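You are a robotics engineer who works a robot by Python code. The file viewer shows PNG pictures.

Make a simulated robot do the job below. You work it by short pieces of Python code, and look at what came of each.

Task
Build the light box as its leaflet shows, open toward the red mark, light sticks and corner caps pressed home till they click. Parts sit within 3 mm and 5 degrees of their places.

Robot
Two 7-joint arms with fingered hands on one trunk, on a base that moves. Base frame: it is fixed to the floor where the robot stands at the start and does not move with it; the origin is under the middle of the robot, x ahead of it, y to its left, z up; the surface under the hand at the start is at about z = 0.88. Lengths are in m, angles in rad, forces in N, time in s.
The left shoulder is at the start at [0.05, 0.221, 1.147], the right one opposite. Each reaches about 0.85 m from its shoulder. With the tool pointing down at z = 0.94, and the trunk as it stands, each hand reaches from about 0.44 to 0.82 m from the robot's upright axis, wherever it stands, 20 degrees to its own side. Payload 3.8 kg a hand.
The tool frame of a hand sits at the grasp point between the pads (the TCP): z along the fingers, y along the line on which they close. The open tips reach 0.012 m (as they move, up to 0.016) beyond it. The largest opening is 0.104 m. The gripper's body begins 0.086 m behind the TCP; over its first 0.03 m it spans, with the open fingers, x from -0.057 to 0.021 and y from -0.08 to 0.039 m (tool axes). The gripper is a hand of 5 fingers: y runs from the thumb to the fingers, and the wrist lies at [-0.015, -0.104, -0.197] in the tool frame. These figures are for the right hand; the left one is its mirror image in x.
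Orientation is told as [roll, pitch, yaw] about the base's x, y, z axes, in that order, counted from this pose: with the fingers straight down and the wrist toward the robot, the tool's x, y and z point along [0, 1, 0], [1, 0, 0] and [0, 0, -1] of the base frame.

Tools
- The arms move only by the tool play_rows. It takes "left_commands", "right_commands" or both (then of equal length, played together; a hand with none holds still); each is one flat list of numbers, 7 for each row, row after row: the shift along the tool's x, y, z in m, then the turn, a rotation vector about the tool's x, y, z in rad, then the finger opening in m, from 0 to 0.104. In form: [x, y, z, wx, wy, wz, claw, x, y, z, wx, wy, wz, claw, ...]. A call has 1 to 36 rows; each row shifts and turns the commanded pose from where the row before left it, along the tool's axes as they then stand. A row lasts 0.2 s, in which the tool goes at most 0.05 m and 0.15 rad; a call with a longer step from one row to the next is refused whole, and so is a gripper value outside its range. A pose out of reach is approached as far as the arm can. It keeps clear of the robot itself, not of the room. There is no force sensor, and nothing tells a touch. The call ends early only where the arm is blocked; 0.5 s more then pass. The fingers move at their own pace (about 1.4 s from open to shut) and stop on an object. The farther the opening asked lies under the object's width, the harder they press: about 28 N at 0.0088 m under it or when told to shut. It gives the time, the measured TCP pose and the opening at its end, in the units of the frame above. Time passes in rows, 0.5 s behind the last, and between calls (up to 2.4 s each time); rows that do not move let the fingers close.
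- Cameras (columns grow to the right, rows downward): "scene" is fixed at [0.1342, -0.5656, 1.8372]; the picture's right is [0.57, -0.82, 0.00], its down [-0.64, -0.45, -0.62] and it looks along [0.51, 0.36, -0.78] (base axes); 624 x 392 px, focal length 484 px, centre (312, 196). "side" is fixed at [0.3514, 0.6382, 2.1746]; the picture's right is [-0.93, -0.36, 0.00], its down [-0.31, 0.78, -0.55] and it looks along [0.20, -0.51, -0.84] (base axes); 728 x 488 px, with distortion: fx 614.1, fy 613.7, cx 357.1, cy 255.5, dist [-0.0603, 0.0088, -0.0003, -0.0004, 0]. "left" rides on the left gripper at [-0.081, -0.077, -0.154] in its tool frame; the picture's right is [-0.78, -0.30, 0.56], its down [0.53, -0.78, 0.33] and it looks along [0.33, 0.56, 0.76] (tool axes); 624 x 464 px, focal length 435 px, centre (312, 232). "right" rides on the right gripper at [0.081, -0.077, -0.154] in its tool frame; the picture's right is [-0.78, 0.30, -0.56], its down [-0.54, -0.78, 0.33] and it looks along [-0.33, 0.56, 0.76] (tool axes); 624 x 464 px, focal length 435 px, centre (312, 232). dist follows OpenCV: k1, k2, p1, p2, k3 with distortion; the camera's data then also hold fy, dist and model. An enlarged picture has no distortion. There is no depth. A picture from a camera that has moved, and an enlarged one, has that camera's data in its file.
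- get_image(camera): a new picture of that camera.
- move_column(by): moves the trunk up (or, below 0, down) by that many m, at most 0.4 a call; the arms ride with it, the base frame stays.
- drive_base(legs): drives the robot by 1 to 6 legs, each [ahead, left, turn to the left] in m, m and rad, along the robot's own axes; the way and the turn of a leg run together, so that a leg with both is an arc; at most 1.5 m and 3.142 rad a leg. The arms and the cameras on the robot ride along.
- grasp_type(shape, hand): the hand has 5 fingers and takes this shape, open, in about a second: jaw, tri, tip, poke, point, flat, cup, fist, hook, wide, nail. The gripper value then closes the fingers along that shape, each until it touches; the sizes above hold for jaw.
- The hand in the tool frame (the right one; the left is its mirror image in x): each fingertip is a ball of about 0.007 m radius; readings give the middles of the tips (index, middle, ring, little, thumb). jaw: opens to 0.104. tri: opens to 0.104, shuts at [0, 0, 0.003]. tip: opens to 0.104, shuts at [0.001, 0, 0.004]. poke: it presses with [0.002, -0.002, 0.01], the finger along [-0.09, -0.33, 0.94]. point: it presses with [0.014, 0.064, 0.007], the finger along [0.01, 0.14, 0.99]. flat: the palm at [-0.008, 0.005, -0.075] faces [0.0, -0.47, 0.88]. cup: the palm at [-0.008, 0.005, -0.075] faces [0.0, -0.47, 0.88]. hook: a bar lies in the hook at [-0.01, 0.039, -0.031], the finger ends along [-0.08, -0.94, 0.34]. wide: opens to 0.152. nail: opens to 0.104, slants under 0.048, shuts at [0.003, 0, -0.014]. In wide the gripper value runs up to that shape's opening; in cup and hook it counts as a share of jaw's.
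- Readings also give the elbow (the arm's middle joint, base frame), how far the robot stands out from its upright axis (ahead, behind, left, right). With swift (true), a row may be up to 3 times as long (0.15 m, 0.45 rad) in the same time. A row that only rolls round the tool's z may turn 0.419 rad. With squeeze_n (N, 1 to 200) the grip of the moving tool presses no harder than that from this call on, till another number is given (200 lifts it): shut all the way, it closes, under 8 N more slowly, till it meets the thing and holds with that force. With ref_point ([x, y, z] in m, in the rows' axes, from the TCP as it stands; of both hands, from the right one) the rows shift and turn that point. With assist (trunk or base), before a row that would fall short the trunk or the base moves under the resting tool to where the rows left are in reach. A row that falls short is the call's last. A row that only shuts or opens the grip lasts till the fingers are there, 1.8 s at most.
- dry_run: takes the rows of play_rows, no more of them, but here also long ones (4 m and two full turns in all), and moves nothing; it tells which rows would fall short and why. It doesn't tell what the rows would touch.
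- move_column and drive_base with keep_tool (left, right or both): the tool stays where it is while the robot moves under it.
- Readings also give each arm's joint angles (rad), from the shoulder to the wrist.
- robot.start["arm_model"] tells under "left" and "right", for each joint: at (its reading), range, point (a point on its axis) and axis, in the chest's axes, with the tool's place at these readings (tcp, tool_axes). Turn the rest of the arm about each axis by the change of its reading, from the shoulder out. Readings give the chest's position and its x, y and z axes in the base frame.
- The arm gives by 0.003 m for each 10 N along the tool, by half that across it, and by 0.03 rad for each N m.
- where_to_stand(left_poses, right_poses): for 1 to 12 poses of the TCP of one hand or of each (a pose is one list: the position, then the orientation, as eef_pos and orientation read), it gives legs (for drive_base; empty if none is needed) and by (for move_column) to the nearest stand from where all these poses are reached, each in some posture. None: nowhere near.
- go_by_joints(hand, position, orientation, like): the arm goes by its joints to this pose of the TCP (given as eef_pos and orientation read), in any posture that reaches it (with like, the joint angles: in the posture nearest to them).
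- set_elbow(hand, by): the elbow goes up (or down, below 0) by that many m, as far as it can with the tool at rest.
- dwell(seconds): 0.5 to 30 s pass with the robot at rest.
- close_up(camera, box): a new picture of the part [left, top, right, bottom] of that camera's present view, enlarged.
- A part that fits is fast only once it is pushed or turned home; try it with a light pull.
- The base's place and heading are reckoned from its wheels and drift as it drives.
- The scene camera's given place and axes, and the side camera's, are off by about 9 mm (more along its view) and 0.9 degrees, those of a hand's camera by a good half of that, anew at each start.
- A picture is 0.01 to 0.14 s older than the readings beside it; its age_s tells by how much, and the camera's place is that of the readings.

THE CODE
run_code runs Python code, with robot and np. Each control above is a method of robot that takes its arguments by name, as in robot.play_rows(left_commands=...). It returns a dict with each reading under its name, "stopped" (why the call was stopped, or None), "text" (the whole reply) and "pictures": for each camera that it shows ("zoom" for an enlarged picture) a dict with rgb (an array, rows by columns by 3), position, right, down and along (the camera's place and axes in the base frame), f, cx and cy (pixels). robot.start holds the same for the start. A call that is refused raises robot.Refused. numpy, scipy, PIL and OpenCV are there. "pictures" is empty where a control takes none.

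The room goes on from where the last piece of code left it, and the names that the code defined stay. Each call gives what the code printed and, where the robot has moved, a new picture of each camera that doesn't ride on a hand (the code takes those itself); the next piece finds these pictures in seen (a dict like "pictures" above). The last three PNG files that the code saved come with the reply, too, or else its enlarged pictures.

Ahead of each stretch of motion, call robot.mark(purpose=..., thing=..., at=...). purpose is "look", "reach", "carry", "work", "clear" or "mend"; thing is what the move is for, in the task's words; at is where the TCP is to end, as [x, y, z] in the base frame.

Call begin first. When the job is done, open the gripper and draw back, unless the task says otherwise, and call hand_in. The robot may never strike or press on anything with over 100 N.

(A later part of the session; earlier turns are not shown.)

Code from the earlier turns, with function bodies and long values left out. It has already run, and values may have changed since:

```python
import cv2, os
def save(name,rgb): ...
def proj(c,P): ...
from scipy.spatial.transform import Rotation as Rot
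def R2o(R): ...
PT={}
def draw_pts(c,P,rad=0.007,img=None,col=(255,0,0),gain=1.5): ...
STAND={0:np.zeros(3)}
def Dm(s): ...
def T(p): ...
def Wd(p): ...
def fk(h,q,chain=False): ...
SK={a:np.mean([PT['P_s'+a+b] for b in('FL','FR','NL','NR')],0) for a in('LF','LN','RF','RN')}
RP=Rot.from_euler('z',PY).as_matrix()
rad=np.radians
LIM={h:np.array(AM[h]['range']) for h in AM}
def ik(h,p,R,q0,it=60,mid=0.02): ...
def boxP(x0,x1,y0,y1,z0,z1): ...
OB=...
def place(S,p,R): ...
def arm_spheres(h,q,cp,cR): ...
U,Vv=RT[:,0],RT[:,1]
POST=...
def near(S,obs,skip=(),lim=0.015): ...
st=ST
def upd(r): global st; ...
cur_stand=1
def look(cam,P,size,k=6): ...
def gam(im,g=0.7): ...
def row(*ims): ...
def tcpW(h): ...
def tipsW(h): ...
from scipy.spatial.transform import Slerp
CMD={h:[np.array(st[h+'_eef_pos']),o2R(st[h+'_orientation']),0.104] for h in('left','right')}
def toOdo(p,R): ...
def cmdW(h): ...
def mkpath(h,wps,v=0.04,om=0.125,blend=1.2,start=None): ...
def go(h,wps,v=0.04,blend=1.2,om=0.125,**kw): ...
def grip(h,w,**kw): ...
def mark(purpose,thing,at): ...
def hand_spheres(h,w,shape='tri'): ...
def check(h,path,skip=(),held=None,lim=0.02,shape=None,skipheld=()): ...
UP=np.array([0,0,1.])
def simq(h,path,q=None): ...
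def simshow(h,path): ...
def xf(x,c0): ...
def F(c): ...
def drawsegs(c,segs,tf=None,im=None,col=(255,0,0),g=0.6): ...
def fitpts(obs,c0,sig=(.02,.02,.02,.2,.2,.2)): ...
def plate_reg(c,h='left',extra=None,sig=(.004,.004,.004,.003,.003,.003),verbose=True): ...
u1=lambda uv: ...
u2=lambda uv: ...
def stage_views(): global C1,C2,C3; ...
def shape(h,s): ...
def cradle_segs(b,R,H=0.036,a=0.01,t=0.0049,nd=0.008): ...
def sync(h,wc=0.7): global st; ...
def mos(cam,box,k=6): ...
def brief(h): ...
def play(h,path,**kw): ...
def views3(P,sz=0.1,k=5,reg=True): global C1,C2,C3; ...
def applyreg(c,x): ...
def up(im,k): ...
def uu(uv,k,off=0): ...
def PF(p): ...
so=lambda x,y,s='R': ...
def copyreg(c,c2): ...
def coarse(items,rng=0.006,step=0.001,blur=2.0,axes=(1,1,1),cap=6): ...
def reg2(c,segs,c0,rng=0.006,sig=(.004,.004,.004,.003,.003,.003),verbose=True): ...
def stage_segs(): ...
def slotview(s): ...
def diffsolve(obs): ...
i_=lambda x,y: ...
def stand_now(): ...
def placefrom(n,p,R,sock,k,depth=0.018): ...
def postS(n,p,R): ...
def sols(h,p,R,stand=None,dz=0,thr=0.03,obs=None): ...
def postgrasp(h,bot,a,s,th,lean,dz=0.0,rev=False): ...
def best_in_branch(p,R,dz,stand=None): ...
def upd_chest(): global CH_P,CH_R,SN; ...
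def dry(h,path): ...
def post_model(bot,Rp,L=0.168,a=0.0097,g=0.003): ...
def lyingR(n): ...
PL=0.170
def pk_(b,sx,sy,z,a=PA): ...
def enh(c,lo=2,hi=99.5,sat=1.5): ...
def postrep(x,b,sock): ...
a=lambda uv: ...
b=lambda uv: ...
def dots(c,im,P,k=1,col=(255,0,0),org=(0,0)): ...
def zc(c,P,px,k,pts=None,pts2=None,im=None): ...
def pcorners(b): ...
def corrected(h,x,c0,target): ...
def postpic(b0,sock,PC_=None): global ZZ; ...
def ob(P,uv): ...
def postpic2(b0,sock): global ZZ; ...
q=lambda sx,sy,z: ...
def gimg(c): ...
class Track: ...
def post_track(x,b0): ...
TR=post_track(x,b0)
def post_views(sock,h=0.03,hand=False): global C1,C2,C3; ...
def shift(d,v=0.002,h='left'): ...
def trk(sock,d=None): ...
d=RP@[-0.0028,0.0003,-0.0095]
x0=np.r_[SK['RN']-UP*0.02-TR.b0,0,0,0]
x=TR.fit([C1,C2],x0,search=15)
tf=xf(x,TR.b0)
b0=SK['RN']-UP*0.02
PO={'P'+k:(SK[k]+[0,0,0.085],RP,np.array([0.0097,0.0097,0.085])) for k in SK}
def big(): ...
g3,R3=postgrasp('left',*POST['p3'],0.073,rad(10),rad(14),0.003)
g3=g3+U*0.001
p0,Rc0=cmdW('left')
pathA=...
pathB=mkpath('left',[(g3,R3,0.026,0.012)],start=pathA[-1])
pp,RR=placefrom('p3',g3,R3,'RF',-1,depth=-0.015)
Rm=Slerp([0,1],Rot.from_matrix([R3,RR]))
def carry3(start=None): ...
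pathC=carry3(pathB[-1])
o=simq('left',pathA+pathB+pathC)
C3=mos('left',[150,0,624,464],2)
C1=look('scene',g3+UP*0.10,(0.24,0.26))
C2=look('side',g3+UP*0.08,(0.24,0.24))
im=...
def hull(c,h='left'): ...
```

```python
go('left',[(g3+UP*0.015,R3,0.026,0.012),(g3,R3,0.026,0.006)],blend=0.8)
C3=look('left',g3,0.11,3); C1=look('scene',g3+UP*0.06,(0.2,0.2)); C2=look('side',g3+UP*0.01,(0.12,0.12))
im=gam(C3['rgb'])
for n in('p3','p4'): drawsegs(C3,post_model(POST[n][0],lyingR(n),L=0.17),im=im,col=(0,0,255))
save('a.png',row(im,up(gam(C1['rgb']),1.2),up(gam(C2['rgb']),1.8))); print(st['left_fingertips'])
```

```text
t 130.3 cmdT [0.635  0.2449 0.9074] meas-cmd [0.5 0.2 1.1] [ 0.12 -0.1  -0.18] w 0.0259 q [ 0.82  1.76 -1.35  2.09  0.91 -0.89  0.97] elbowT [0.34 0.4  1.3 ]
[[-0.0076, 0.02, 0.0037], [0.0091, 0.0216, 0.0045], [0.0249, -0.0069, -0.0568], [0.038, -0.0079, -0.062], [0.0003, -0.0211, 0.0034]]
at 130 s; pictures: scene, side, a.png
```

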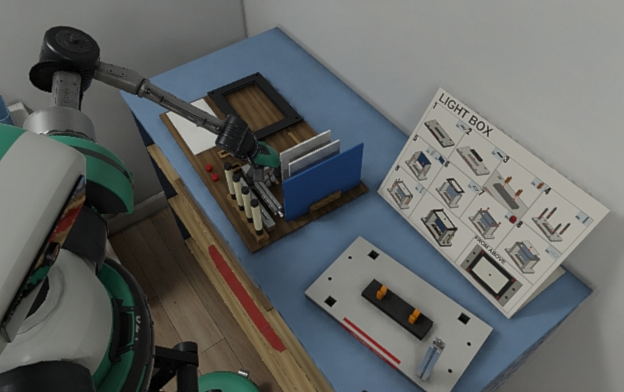

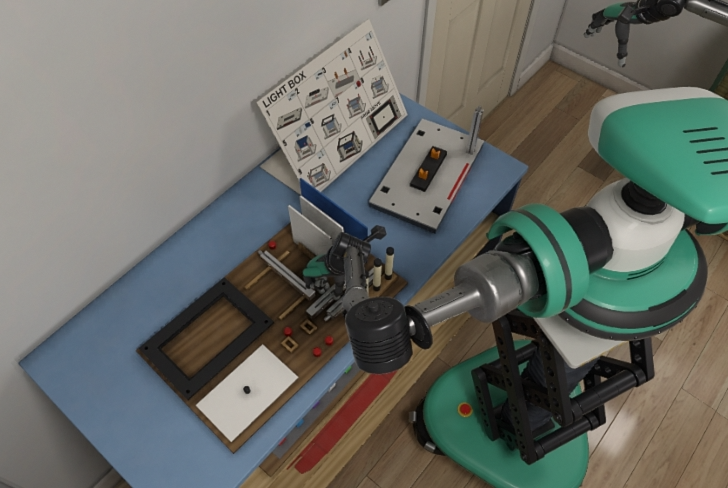

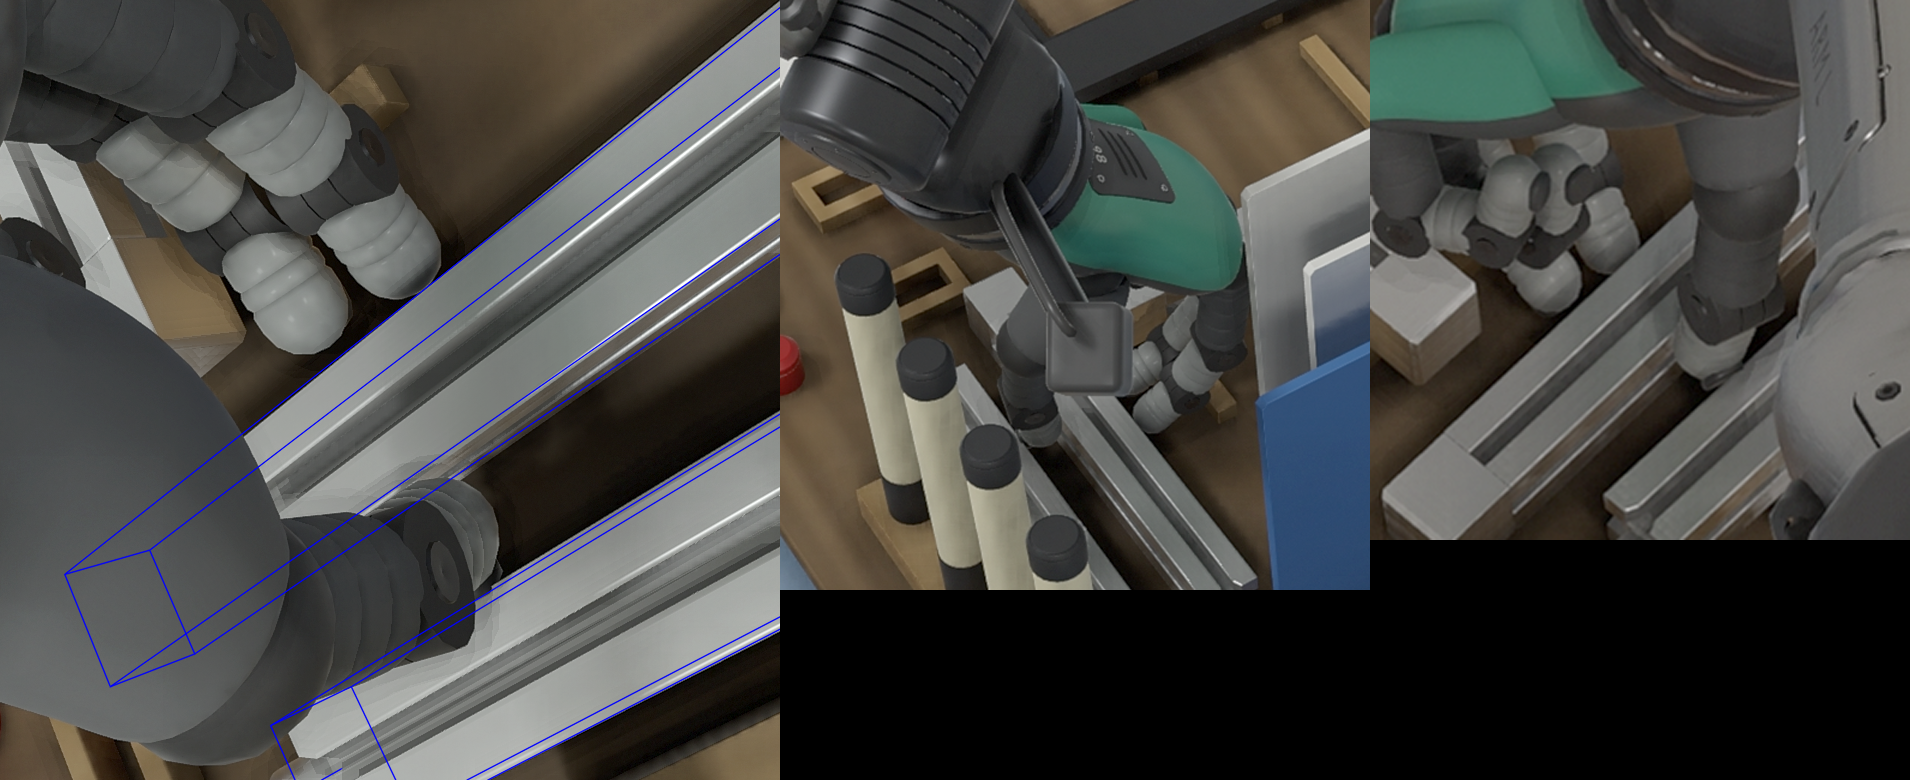

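```python
play('left',[(g3-UP*0.001,R3,0.026),(g3-UP*0.001,R3,0.009)],squeeze_n=16); print(st['left_fingertips'])
mark('carry','second post',pp-UP*0.03)
go('left',[(g3+UP*0.04,R3,None)],v=0.012,blend=0.8); print(st['left_fingertips'])
C3=look('left',g3+UP*0.04,0.13,3); C1=look('scene',g3+UP*0.04-Vv*0.02,(0.2,0.2)); C2=look('side',g3+UP*0.04+Vv*0.03,(0.14,0.14))
pm=post_model(POST['p3'][0]+UP*0.04,lyingR('p3'),L=0.17)
save('a.png',row(up(drawsegs(C3,pm,col=(0,0,255),g=0.7),0.8),up(drawsegs(C1,pm,col=(0,0,255),g=0.7),1.3),up(drawsegs(C2,pm,col=(0,0,255),g=0.7),1.7)))
```

```text
t 131.4 cmdT [0.635  0.2449 0.9064] meas-cmd [0.  1.5 1.2] [ 0.16 -0.05 -0.15] w 0.0165 q [ 0.82  1.76 -1.35  2.09  0.9  -0.89  0.97] elbowT [0.34 0.4  1.3 ]
[[-0.0084, 0.0145, 0.005], [0.0092, 0.0142, 0.0041], [0.0247, -0.0061, -0.0579], [0.0358, -0.008, -0.0637], [-0.0002, -0.0163, 0.0022]]
t 133.1 cmdT [0.635  0.2449 0.9474] meas-cmd [-0.6 -0.5  0.6] [ 0.14 -0.05 -0.27] w 0.015 q [ 0.86  1.84 -1.28  2.15  1.01 -0.95  0.9 ] elbowT [0.33 0.4  1.31]
[[-0.0084, 0.0145, 0.005], [0.0084, 0.0143, 0.003], [0.0245, -0.0042, -0.0668], [0.0367, -0.0061, -0.0713], [-0.0002, -0.0163, 0.0022]]
at 133 s; pictures: scene, side, a.png
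```

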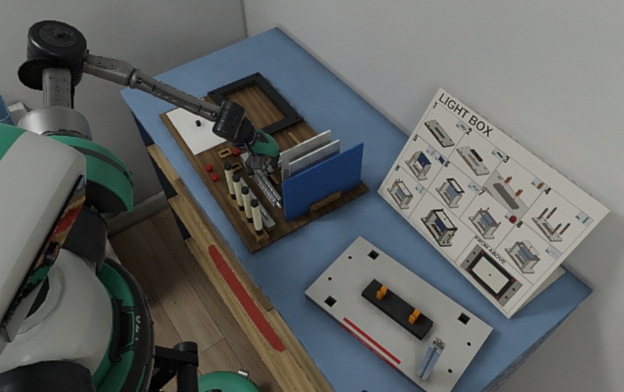

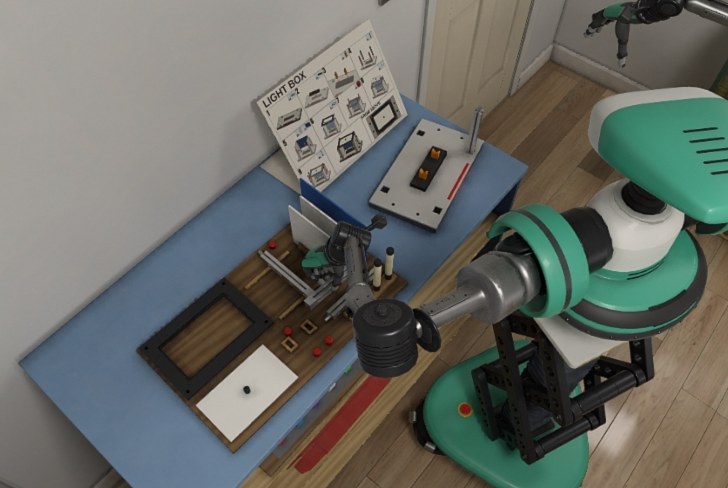

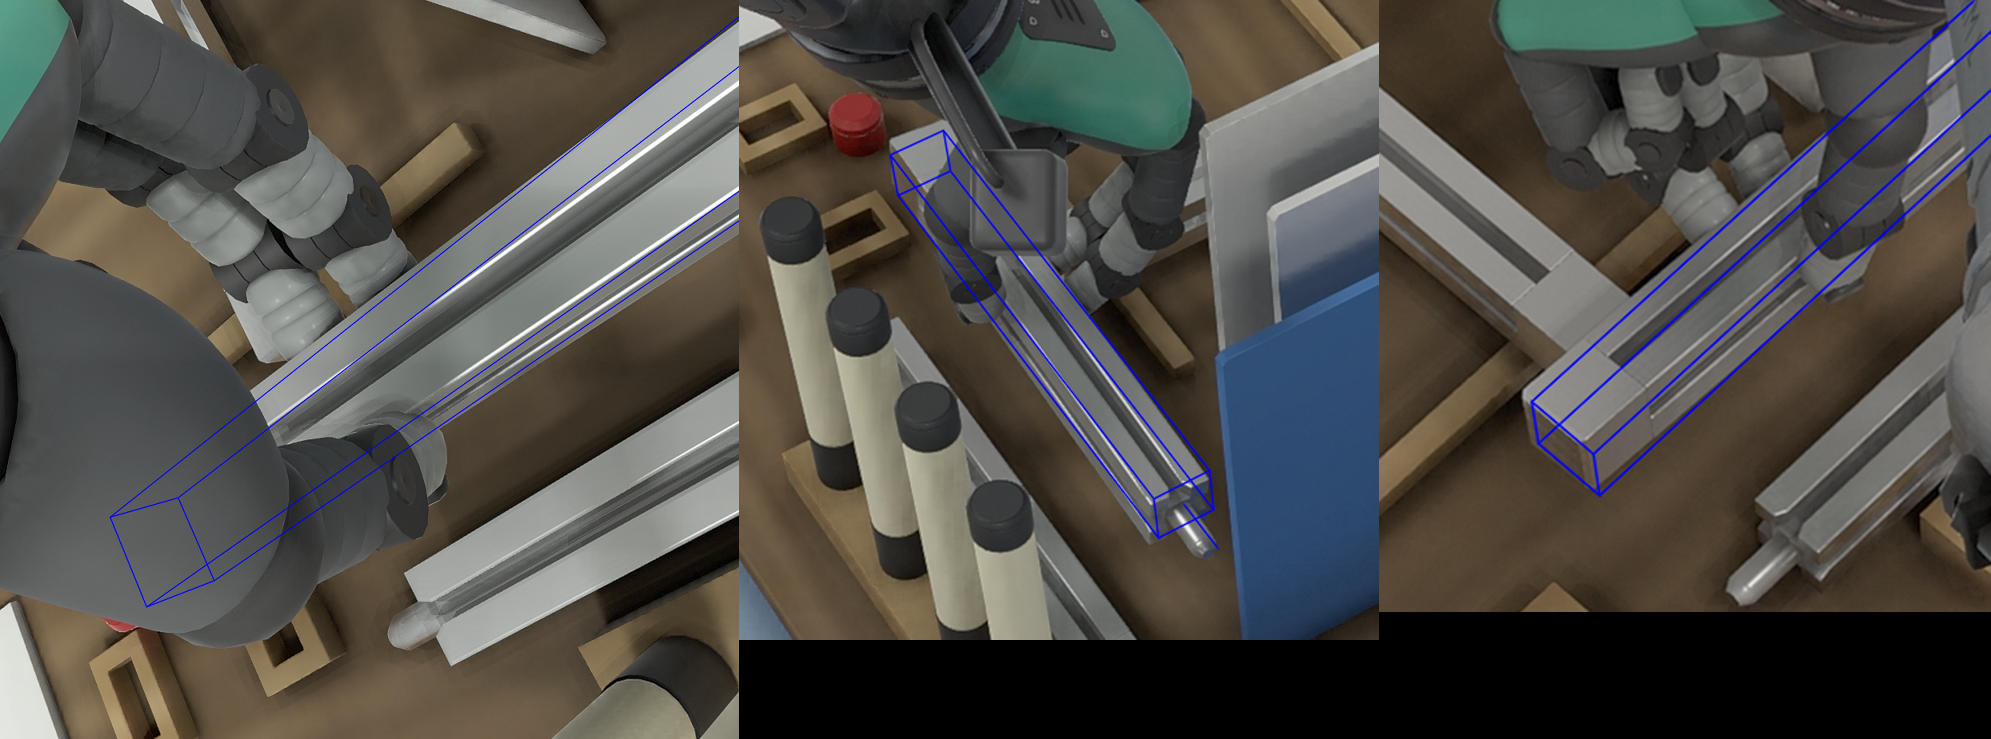

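```python
import inspect
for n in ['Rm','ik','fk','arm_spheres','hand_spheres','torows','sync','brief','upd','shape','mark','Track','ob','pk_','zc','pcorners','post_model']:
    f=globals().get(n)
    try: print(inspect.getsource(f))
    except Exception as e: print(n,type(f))
OB.pop('p3',None)
pp,RR=placefrom('p3',g3,R3,'RF',-1,depth=-0.015)
print(T(pp),T(g3),T(cmdW('left')[0]))
print(list(OB))
def carry3(start=None): return mkpath('left',[(g3+UP*0.16,R3,None),(Wd([0.70,0.16,1.17]),Rm(0.15).as_matrix(),None),(Wd([0.76,-0.12,1.17]),Rm(0.8).as_matrix(),None),(pp+UP*0.10,RR,None),(pp,RR,None,0.02)],v=0.042,om=0.13,start=start)
pa=carry3(); check('left',pa,held=postS('p3',g3,R3)); simshow('left',pa)
o=simq('left',pa)
for i,a in enumerate(o): print(i,a[0].round(2),round(a[1],4),a[2],a[3].round(3))
sols('left',pp,RR)
```

```text
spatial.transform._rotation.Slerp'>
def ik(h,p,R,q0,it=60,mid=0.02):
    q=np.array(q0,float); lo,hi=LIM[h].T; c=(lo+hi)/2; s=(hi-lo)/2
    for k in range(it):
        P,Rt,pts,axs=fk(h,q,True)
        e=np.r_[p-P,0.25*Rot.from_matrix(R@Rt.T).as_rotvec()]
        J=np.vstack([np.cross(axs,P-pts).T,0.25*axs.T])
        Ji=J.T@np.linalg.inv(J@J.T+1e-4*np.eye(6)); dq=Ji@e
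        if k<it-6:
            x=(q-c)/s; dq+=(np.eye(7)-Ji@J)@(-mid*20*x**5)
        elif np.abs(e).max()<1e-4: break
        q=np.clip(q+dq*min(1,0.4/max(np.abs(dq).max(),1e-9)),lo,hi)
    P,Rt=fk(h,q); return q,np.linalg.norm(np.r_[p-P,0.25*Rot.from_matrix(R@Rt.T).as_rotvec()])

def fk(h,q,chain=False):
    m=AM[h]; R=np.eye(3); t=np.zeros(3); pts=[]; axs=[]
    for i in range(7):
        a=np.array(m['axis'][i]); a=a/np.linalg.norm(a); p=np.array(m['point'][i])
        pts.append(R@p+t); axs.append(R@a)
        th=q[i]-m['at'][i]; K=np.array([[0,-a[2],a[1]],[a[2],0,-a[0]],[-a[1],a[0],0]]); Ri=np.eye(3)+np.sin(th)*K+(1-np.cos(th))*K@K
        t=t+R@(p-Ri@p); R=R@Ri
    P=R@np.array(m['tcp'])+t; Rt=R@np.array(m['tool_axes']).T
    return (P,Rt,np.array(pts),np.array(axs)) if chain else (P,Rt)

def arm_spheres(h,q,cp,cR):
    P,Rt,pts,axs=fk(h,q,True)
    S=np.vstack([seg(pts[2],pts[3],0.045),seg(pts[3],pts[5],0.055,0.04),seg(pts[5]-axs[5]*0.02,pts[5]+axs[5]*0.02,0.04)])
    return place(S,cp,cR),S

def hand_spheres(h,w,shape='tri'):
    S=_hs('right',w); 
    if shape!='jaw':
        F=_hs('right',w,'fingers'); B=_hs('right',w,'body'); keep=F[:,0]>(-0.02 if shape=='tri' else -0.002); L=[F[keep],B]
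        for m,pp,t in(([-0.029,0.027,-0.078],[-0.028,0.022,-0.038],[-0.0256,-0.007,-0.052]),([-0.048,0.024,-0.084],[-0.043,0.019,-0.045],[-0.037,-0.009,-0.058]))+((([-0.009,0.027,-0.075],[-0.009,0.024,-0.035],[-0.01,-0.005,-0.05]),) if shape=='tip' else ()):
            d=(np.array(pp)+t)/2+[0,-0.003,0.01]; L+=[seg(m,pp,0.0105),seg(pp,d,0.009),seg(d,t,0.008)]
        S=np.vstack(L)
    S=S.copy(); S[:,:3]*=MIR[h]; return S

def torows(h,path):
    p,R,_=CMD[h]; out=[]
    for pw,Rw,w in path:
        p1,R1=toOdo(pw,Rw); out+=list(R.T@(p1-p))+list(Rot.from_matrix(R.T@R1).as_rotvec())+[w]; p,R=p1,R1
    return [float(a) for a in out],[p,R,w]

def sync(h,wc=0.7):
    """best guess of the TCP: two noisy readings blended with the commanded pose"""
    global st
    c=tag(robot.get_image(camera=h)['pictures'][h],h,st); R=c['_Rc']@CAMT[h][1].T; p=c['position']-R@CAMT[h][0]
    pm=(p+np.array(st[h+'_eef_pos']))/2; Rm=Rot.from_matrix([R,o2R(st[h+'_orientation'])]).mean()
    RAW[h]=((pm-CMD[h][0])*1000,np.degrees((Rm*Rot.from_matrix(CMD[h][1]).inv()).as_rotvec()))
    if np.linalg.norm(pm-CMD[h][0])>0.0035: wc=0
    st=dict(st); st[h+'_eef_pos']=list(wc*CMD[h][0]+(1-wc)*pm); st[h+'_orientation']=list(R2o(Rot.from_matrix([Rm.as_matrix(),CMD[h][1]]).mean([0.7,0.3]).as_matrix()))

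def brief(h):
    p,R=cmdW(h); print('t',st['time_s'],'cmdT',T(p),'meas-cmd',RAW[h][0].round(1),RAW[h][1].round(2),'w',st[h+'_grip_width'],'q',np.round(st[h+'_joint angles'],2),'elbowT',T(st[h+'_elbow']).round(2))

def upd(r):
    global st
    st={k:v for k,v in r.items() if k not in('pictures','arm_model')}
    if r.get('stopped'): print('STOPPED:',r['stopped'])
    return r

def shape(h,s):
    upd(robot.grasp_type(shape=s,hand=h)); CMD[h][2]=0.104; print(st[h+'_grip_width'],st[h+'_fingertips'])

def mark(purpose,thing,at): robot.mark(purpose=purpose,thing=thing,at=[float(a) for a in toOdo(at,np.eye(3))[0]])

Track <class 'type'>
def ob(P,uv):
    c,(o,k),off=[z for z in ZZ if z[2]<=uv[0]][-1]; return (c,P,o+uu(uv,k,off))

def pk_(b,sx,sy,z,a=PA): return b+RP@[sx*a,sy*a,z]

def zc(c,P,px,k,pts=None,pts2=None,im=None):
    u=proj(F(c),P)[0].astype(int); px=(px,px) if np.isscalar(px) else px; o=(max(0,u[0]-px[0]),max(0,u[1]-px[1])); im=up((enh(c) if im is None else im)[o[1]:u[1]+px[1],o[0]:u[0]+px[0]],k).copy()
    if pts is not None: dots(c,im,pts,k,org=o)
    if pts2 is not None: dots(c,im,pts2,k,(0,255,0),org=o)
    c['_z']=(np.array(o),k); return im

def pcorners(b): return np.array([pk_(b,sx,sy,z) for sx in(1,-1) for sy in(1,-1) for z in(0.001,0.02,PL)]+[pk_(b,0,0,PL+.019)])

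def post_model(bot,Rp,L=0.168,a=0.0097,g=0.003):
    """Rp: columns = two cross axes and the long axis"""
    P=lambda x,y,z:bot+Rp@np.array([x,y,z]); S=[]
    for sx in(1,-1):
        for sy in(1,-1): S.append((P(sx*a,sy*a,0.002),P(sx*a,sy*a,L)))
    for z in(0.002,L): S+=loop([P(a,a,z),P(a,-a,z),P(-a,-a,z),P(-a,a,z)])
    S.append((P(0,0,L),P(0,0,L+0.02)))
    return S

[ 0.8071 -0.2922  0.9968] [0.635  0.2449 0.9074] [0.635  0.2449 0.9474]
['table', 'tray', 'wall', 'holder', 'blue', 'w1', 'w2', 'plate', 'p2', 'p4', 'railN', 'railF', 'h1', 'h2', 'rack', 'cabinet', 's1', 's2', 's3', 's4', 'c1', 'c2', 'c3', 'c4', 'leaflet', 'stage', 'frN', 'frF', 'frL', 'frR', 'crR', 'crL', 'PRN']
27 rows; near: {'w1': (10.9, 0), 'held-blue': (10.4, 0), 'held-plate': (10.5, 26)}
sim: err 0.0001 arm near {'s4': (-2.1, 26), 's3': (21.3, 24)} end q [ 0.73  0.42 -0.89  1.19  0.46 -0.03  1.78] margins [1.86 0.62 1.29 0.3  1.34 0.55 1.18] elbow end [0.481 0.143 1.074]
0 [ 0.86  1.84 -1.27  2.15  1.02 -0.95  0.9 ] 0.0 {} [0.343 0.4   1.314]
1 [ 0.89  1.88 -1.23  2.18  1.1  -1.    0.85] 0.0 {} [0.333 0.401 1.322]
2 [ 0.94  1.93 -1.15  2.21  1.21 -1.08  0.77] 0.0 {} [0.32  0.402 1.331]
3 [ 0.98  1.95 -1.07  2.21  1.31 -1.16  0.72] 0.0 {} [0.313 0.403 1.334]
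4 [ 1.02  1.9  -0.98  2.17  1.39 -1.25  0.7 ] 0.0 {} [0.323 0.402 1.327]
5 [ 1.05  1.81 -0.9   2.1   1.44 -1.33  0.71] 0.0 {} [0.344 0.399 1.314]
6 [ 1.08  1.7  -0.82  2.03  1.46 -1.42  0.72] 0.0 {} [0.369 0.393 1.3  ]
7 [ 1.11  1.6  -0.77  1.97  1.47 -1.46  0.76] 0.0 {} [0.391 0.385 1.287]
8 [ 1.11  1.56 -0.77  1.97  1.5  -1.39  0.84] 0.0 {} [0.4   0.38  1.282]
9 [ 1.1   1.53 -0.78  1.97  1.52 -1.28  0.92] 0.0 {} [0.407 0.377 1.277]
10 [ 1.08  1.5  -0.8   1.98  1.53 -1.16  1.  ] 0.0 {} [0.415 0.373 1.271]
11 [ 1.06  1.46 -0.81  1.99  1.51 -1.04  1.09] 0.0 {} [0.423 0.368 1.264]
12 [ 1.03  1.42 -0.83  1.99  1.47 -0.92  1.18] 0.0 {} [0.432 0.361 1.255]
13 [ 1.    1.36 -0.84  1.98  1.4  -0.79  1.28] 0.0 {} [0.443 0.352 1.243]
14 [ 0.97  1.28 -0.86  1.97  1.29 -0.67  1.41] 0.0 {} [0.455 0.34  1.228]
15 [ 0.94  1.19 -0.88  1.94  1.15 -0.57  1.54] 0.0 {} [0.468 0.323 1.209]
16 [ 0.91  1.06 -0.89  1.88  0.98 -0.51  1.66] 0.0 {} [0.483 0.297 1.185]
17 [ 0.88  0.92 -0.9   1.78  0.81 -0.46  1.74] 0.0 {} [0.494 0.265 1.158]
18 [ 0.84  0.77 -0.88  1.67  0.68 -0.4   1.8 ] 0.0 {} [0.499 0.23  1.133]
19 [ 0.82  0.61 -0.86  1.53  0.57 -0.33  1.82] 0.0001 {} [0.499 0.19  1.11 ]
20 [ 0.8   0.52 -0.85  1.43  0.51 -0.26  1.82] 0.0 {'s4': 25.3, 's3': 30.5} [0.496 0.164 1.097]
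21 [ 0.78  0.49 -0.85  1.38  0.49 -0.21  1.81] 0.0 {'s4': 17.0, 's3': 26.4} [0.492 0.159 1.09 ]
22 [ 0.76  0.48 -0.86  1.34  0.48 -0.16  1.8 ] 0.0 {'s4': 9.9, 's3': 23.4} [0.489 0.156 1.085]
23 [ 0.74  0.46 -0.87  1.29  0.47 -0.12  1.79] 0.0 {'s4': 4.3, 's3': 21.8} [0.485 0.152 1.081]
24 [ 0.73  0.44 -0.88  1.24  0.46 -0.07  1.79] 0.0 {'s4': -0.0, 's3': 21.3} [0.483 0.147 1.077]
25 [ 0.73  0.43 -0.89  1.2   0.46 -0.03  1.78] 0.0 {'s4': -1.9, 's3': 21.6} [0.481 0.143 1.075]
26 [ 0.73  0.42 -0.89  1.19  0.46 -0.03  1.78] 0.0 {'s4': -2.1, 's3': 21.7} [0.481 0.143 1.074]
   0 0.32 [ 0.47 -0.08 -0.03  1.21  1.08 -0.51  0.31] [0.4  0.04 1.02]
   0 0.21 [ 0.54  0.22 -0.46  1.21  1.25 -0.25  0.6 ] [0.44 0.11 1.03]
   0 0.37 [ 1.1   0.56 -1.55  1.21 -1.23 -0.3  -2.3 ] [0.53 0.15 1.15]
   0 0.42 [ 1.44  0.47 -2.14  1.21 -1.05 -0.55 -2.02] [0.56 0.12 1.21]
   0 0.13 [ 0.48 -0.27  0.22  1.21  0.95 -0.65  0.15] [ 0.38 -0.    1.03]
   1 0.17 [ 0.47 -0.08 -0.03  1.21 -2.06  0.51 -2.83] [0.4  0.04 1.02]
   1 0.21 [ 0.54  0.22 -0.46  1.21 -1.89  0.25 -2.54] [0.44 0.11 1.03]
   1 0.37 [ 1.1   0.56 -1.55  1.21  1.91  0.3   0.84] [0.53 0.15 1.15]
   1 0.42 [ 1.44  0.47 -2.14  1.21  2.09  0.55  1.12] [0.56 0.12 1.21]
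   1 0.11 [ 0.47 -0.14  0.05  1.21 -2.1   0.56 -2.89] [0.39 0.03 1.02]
at 133 s; pictures: none, as the robot has not moved
```

```python
def jointpath(h,q0,q1,n=20,held=None):
    cp,cR=np.array(st['chest position']),np.array(st['chest axes']).T; Rd,t=Dm(STAND[cur_stand]); P=[]; m={}
    for s in np.linspace(0,1,n):
        q=q0+(q1-q0)*s; p,R=fk(h,q); pw=Rd@(cp+cR@p)+t; Rw=Rd@cR@R; P.append((pw,Rw,CMD[h][2]))
        Sw,Sc=arm_spheres(h,q,Rd@cp+t,Rd@cR)
        for k,d in near(Sw,OB,lim=0.05).items(): m[k]=min(m.get(k,999),d)
    check(h,P,held=held,lim=0.05); print('arm',m); return P
def ikW(h,p,R,q0):
    cp,cR=np.array(st['chest position']),np.array(st['chest axes']).T; po,Ro=toOdo(p,R); return ik(h,cR.T@(po-cp),cR.T@Ro,np.array(q0,float),it=40,mid=0)
p1=mkpath('left',[(g3+UP*0.17,R3,None)],v=0.04)
qa=simq('left',p1)[-1][0]
for hh in (0.04,0.08):
  qb,e=ikW('left',pp+UP*hh,RR,[1.15,0.56,-1.6,1.3,1.91,0.3,0.84]); print(qa.round(2),qb.round(2),e)
  P=jointpath('left',qa,qb,held=postS('p3',g3,R3))
  print(np.array([T(p[0]) for p in P[::2]]).round(3))
  pa=mkpath('left',[(pp-UP*0.033,RR,None)],start=(pp+UP*hh,RR,0.009),v=0.02)
  for a in simq('left',pa,qb): print(a[0].round(2),a[2],a[3].round(3))
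print(LIM['left'])
```

```text
[ 1.01  1.97 -1.03  2.21  1.35 -1.21  0.69] [ 1.21  0.6  -1.62  1.3   2.17  0.3   0.67] 2.975618839692409e-16
20 rows; near: {'held-blue': (-14.2, 5), 'held-w2': (-12.9, 3), 'held-w1': (-12.8, 3), 'w1': (-0.1, 2), 'w2': (-8.3, 3), 'blue': (-9.0, 4), 'held-plate': (45.3, 13)}
arm {'blue': 43.5}
[[ 0.635  0.245  1.077]
 [ 0.666  0.181  1.053]
 [ 0.692  0.115  1.038]
 [ 0.716  0.051  1.031]
 [ 0.737 -0.012  1.028]
 [ 0.755 -0.071  1.028]
 [ 0.772 -0.126  1.03 ]
 [ 0.786 -0.178  1.031]
 [ 0.797 -0.226  1.033]
 [ 0.805 -0.271  1.035]]
[ 1.21  0.6  -1.62  1.3   2.16  0.3   0.67] {} [0.539 0.165 1.173]
[ 1.17  0.59 -1.6   1.27  2.1   0.3   0.71] {} [0.536 0.162 1.165]
[ 1.13  0.57 -1.56  1.23  1.99  0.29  0.79] {} [0.532 0.157 1.154]
[ 1.08  0.54 -1.54  1.17  1.85  0.29  0.89] {'s4': 35.4} [0.528 0.151 1.143]
[ 1.06  0.51 -1.54  1.12  1.74  0.31  1.  ] {'s4': 28.7, 'plate': 37.5, 'stage': 38.3, 'blue': 39.3, 'crL': 39.7} [0.525 0.144 1.135]
[ 1.05  0.49 -1.56  1.08  1.67  0.33  1.07] {'s4': 25.7, 'plate': 28.5, 'stage': 31.2, 'crL': 31.7, 'blue': 39.5} [0.523 0.139 1.132]
[ 1.05  0.49 -1.56  1.07  1.67  0.33  1.08] {'s4': 25.5, 'plate': 27.6, 'stage': 30.3, 'crL': 30.9, 'blue': 39.5} [0.523 0.138 1.132]
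[ 1.01  1.97 -1.03  2.21  1.35 -1.21  0.69] [ 1.32  0.65 -1.68  1.39  2.41  0.31  0.51] 3.223165796730145e-16
20 rows; near: {'held-blue': (-13.9, 5), 'held-w2': (-14.3, 4), 'held-w1': (-14.1, 3), 'w1': (3.6, 2), 'w2': (-2.4, 3), 'blue': (-5.1, 4)}
arm {}
[[ 0.635  0.245  1.077]
 [ 0.661  0.176  1.055]
 [ 0.684  0.107  1.044]
 [ 0.704  0.039  1.043]
 [ 0.723 -0.025  1.048]
 [ 0.741 -0.083  1.055]
 [ 0.759 -0.137  1.063]
 [ 0.775 -0.186  1.069]
 [ 0.79  -0.232  1.073]
 [ 0.802 -0.273  1.076]]
[ 1.32  0.65 -1.67  1.39  2.4   0.31  0.51] {} [0.546 0.174 1.2  ]
[ 1.28  0.64 -1.65  1.37  2.34  0.3   0.54] {} [0.543 0.172 1.191]
[ 1.21  0.62 -1.6   1.33  2.25  0.29  0.58] {} [0.539 0.169 1.176]
[ 1.15  0.59 -1.54  1.28  2.13  0.28  0.64] {} [0.534 0.165 1.161]
[ 1.09  0.57 -1.49  1.23  2.    0.26  0.72] {} [0.528 0.159 1.147]
[ 1.04  0.54 -1.45  1.18  1.85  0.26  0.83] {'s4': 29.9, 'blue': 39.3} [0.523 0.153 1.134]
[ 1.01  0.51 -1.45  1.12  1.69  0.27  0.97] {'s4': 22.2, 'blue': 37.9, 'plate': 38.0, 'stage': 38.6} [0.519 0.146 1.126]
[ 1.01  0.49 -1.47  1.08  1.62  0.29  1.06] {'s4': 19.5, 'plate': 28.6, 'stage': 31.3, 'crL': 32.0, 'blue': 38.3, 's3': 39.7} [0.518 0.14  1.124]
[ 1.01  0.48 -1.47  1.07  1.61  0.29  1.07] {'s4': 19.3, 'plate': 27.4, 'stage': 30.3, 'crL': 31.0, 'blue': 38.4, 's3': 39.7} [0.518 0.14  1.124]
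[[-1.1519  2.9671]
 [-0.4014  2.5656]
 [-2.5656  2.5656]
 [ 0.0349  2.5133]
 [-2.8623  2.8623]
 [-2.0071  2.0071]
 [-3.002   3.002 ]]
at 133 s; pictures: none, as the robot has not moved
```

```python
for wp in ([0.70,0.12,1.17],[0.71,0.08,1.17]):
  p1=mkpath('left',[(g3+UP*0.17,R3,None),(Wd(wp),Rm(0.2).as_matrix(),None)],v=0.042,om=0.13)
  check('left',p1,held=postS('p3',g3,R3),lim=0.04); simshow('left',p1)
  qa=simq('left',p1)[-1][0]
  qb,e=ikW('left',pp+UP*0.05,RR,[1.25,0.6,-1.7,1.3,2.1,0.3,0.7]); print(qa.round(2),qb.round(2),e)
  P=jointpath('left',qa,qb,held=postS('p3',g3,R3))
  print(np.array([T(p[0]) for p in P[::3]]).round(3))
pa=mkpath('left',[(pp-UP*0.033,RR,None)],start=(pp+UP*0.05,RR,0.009),v=0.02)
for a in simq('left',pa,qb): print(a[0].round(2),a[2],a[3].round(3))
```

```text
10 rows; near: {'w1': (10.9, 0), 'p2': (27.0, 0), 'p4': (35.4, 0), 's1': (37.6, 0), 'held-blue': (10.4, 0), 'held-p2': (24.0, 0), 'held-w2': (28.6, 0), 'held-w1': (28.7, 0), 'held-p4': (30.8, 0), 'held-h2': (37.3, 0)}
sim: err 0.0 arm near {} end q [ 1.12  1.54 -0.76  2.    1.45 -1.47  0.85] margins [1.85 0.61 1.29 0.3  1.4  0.54 2.1 ] elbow end [0.406 0.377 1.279]
[ 1.12  1.54 -0.76  2.    1.45 -1.47  0.85] [ 1.28  0.61 -1.7   1.33  2.22  0.33  0.68] 2.802648411021128e-16
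20 rows; near: {}
arm {}
[[ 0.7    0.12   1.17 ]
 [ 0.723  0.026  1.141]
 [ 0.738 -0.061  1.124]
 [ 0.753 -0.137  1.111]
 [ 0.768 -0.2    1.096]
 [ 0.785 -0.249  1.077]
 [ 0.802 -0.284  1.054]]
11 rows; near: {'w1': (10.9, 0), 'p2': (27.0, 0), 'p4': (35.4, 0), 's1': (37.6, 0), 'held-blue': (10.4, 0), 'held-p2': (24.0, 0), 'held-w2': (28.6, 0), 'held-w1': (28.7, 0), 'held-p4': (30.8, 0), 'held-h2': (37.3, 0)}
sim: err 0.0 arm near {} end q [ 1.14  1.37 -0.75  1.97  1.35 -1.56  0.92] margins [1.82 0.61 1.29 0.3  1.46 0.45 2.08] elbow end [0.443 0.354 1.259]
[ 1.14  1.37 -0.75  1.97  1.35 -1.56  0.92] [ 1.28  0.61 -1.7   1.33  2.22  0.33  0.68] 2.802648411021128e-16
20 rows; near: {}
arm {}
[[ 0.71   0.08   1.17 ]
 [ 0.722 -0.014  1.14 ]
 [ 0.728 -0.1    1.123]
 [ 0.736 -0.172  1.111]
 [ 0.752 -0.228  1.098]
 [ 0.773 -0.267  1.079]
 [ 0.798 -0.289  1.055]]
[ 1.27  0.61 -1.69  1.32  2.21  0.33  0.69] {} [0.544 0.166 1.187]
[ 1.23  0.6  -1.67  1.29  2.14  0.32  0.73] {} [0.541 0.163 1.178]
[ 1.18  0.57 -1.64  1.24  2.03  0.32  0.81] {} [0.537 0.157 1.165]
[ 1.14  0.54 -1.62  1.19  1.91  0.32  0.9 ] {} [0.533 0.151 1.154]
[ 1.11  0.51 -1.62  1.13  1.79  0.34  1.  ] {'s4': 35.3} [0.529 0.143 1.145]
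[ 1.09  0.49 -1.63  1.08  1.72  0.36  1.08] {'plate': 29.2, 's4': 31.4, 'stage': 31.7, 'crL': 31.9} [0.527 0.137 1.14 ]
[ 1.09  0.49 -1.63  1.07  1.71  0.36  1.09] {'plate': 27.8, 'stage': 30.3, 'crL': 30.7, 's4': 31.1} [0.527 0.136 1.139]
at 133 s; pictures: none, as the robot has not moved
```

```python
def gbj(h,p,R,like):
    po,Ro=toOdo(p,R); r=upd(robot.go_by_joints(hand=h,position=[float(a) for a in po],orientation=[float(a) for a in R2o(Ro)],like=[float(a) for a in like])); CMD[h]=[po,Ro,CMD[h][2]]
    print([l for l in r['text'].split('\n') if l.split(':')[0] not in st and not l.startswith('at ')]); sync(h); brief(h); return r
mark('carry','second post',pp-UP*0.033)
p1=mkpath('left',[(g3+UP*0.17,R3,None),(Wd([0.70,0.12,1.17]),Rm(0.2).as_matrix(),None)],v=0.042,om=0.13)
play('left',p1)
r=gbj('left',pp+UP*0.05,RR,[1.28,0.61,-1.7,1.33,2.22,0.33,0.68])
print(st['chest position'])
post_views('RF',0.065); b0=SK['RF']+UP*0.065; postpic2(b0,'RF')
```

```text
t 135.5 cmdT [0.7  0.12 1.17] meas-cmd [-1.4 -0.9  1.1] [ 0.03 -0.12 -0.22] w 0.015 q [ 1.14  1.54 -0.78  2.    1.46 -1.47  0.84] elbowT [0.39 0.38 1.28]
[]
t 138.8 cmdT [ 0.8071 -0.2922  1.0468] meas-cmd [ 0.9 -2.   1.4] [-0.14 -0.2  -0.16] w 0.0152 q [ 1.28  0.62 -1.7   1.33  2.21  0.33  0.69] elbowT [0.54 0.17 1.19]
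[0.1103, -0.1236, 1.2753]
at 139 s; pictures: scene, side, a.png
```

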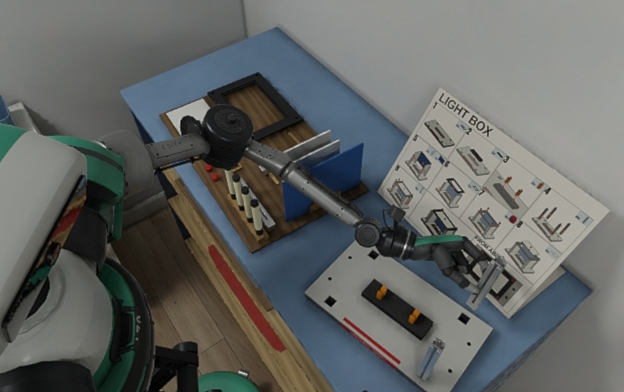

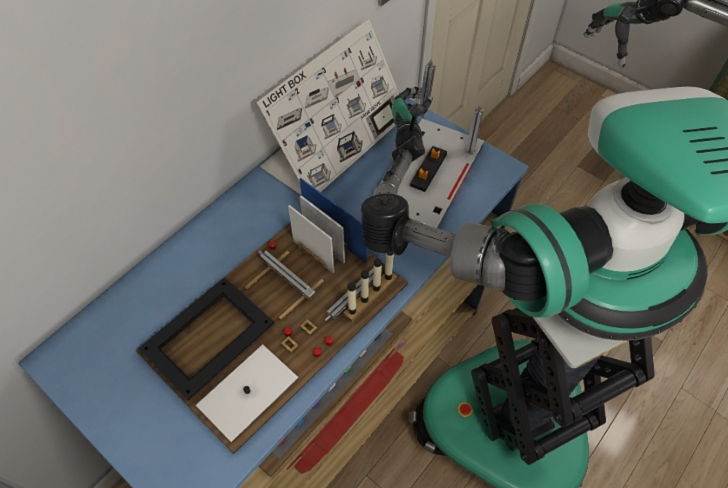

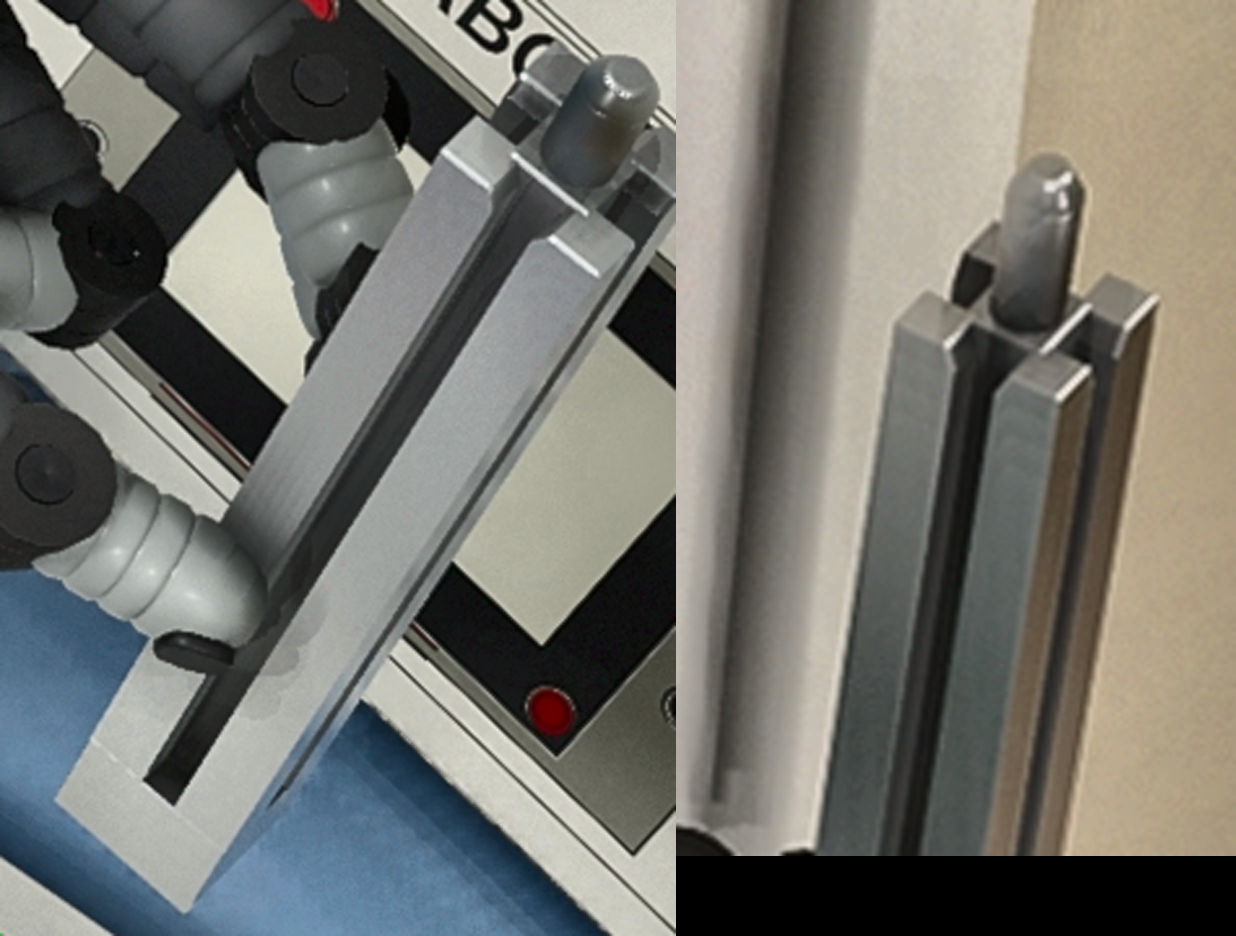

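```python
obs=[ob(pk_(b0,-1,1,.0015),(57,800)),ob(pk_(b0,-1,-1,.0015),(189,910)),ob(pk_(b0,-1,1,.02),(92,743)),ob(pk_(b0,-1,-1,.02),(223,849)),ob(pk_(b0,-1,1,PL),(441,152)),ob(pk_(b0,-1,-1,PL),(598,276)),
ob(pk_(b0,1,1,PL),(894,325)),ob(pk_(b0,-1,1,PL),(1058,401)),ob(pk_(b0,-1,-1,PL),(1158,297))]
x=fitpts(obs,b0); tf=postrep(x,b0,'RF')
postpic(b0+x[:3],'RF',tf(pcorners(b0)))
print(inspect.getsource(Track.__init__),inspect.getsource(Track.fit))
```

```text
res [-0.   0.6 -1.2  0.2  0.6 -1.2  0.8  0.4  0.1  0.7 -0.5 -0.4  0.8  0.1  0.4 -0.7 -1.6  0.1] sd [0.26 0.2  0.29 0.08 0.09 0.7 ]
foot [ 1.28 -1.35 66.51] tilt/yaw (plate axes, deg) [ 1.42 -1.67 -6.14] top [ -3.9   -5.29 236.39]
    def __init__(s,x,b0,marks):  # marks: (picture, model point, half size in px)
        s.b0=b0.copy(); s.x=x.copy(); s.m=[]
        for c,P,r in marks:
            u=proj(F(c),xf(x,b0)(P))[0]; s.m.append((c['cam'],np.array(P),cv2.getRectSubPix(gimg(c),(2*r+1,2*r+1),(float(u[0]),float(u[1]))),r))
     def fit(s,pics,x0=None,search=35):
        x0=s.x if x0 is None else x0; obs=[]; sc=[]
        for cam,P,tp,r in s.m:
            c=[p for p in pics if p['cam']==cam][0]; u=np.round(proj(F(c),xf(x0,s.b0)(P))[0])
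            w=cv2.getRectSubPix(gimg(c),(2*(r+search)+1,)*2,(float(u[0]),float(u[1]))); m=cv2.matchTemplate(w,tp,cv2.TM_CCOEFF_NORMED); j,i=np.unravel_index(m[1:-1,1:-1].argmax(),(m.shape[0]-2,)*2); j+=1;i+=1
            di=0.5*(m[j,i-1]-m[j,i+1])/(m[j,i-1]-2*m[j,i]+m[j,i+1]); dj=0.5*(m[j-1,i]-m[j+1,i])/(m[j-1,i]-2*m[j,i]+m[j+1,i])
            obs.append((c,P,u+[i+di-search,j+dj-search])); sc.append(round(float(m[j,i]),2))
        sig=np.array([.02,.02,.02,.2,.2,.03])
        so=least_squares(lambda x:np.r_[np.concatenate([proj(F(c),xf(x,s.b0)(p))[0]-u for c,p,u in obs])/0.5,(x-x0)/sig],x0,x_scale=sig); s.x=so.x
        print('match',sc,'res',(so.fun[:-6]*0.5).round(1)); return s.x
at 139 s; pictures: a.png
```

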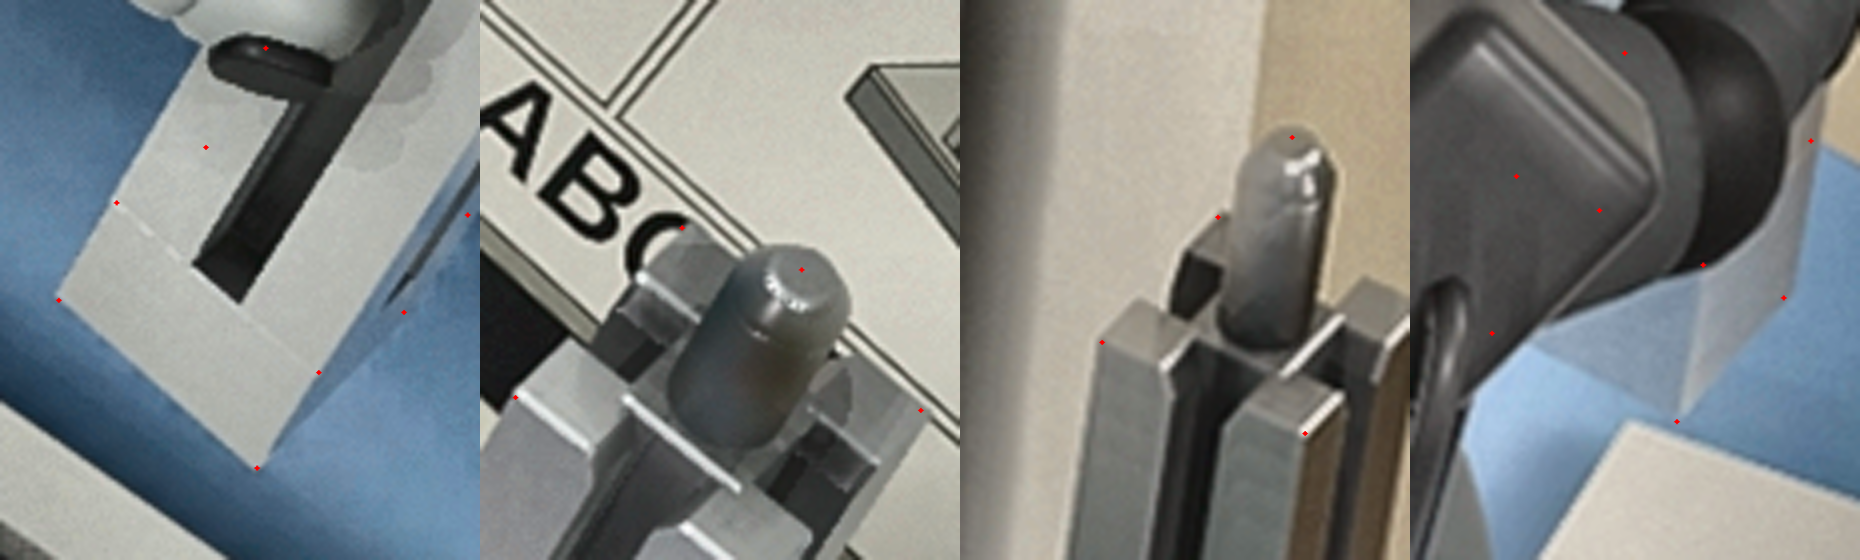

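```python
obs+= [ob(pk_(b0,-1,1,.0015),(1686,415)),ob(pk_(b0,-1,-1,.0015),(1793,293)),ob(pk_(b0,1,1,PL),(516,398)) ][:2]
x=fitpts(obs,b0); tf=postrep(x,b0,'RF')
TR=post_track(x,b0)
p,R=corrected('left',x,b0,SK['RF']+UP*0.008)
pa=mkpath('left',[(p+UP*0.02,R,None,0.02),(p,R,None,0.01)],blend=0.8,om=0.06)
check('left',pa,lim=0.03); simshow('left',pa); print(T(p),np.degrees(Rot.from_matrix(R@cmdW('left')[1].T).as_rotvec()))
play('left',pa)
b0=SK['RF']+UP*0.008; post_views('RF',0.008); postpic(b0,'RF')
```

```text
res [-0.2  1.  -1.3  0.7  0.5 -0.9  0.7  0.8 -0.1  0.4 -0.6 -0.8  1.1 -0.2  0.7 -1.  -1.3 -0.3 -1.   0.2 -1.1 -0.2] sd [0.2  0.19 0.24 0.08 0.08 0.66]
foot [ 0.97 -1.41 66.75] tilt/yaw (plate axes, deg) [ 1.38 -1.61 -6.11] top [ -4.02  -5.23 236.64]
6 rows; near: {'crL': (15.8, 5)}
sim: err 0.0 arm near {'stage': (38.9, 5)} end q [ 1.16  0.53 -1.71  1.23  2.18  0.48  0.73] margins [1.69 0.94 0.85 1.19 0.59 1.53 2.27] elbow end [0.534 0.148 1.156]
[ 0.8063 -0.289   0.9878] [-1.1982  1.748   6.1098]
t 140.4 cmdT [ 0.8063 -0.289   0.9878] meas-cmd [-0.2 -1.2  1.4] [-0.1  -0.09  0.23] w 0.0152 q [ 1.18  0.54 -1.72  1.24  2.21  0.49  0.72] elbowT [0.53 0.16 1.16]
at 140 s; pictures: scene, side, a.png
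```

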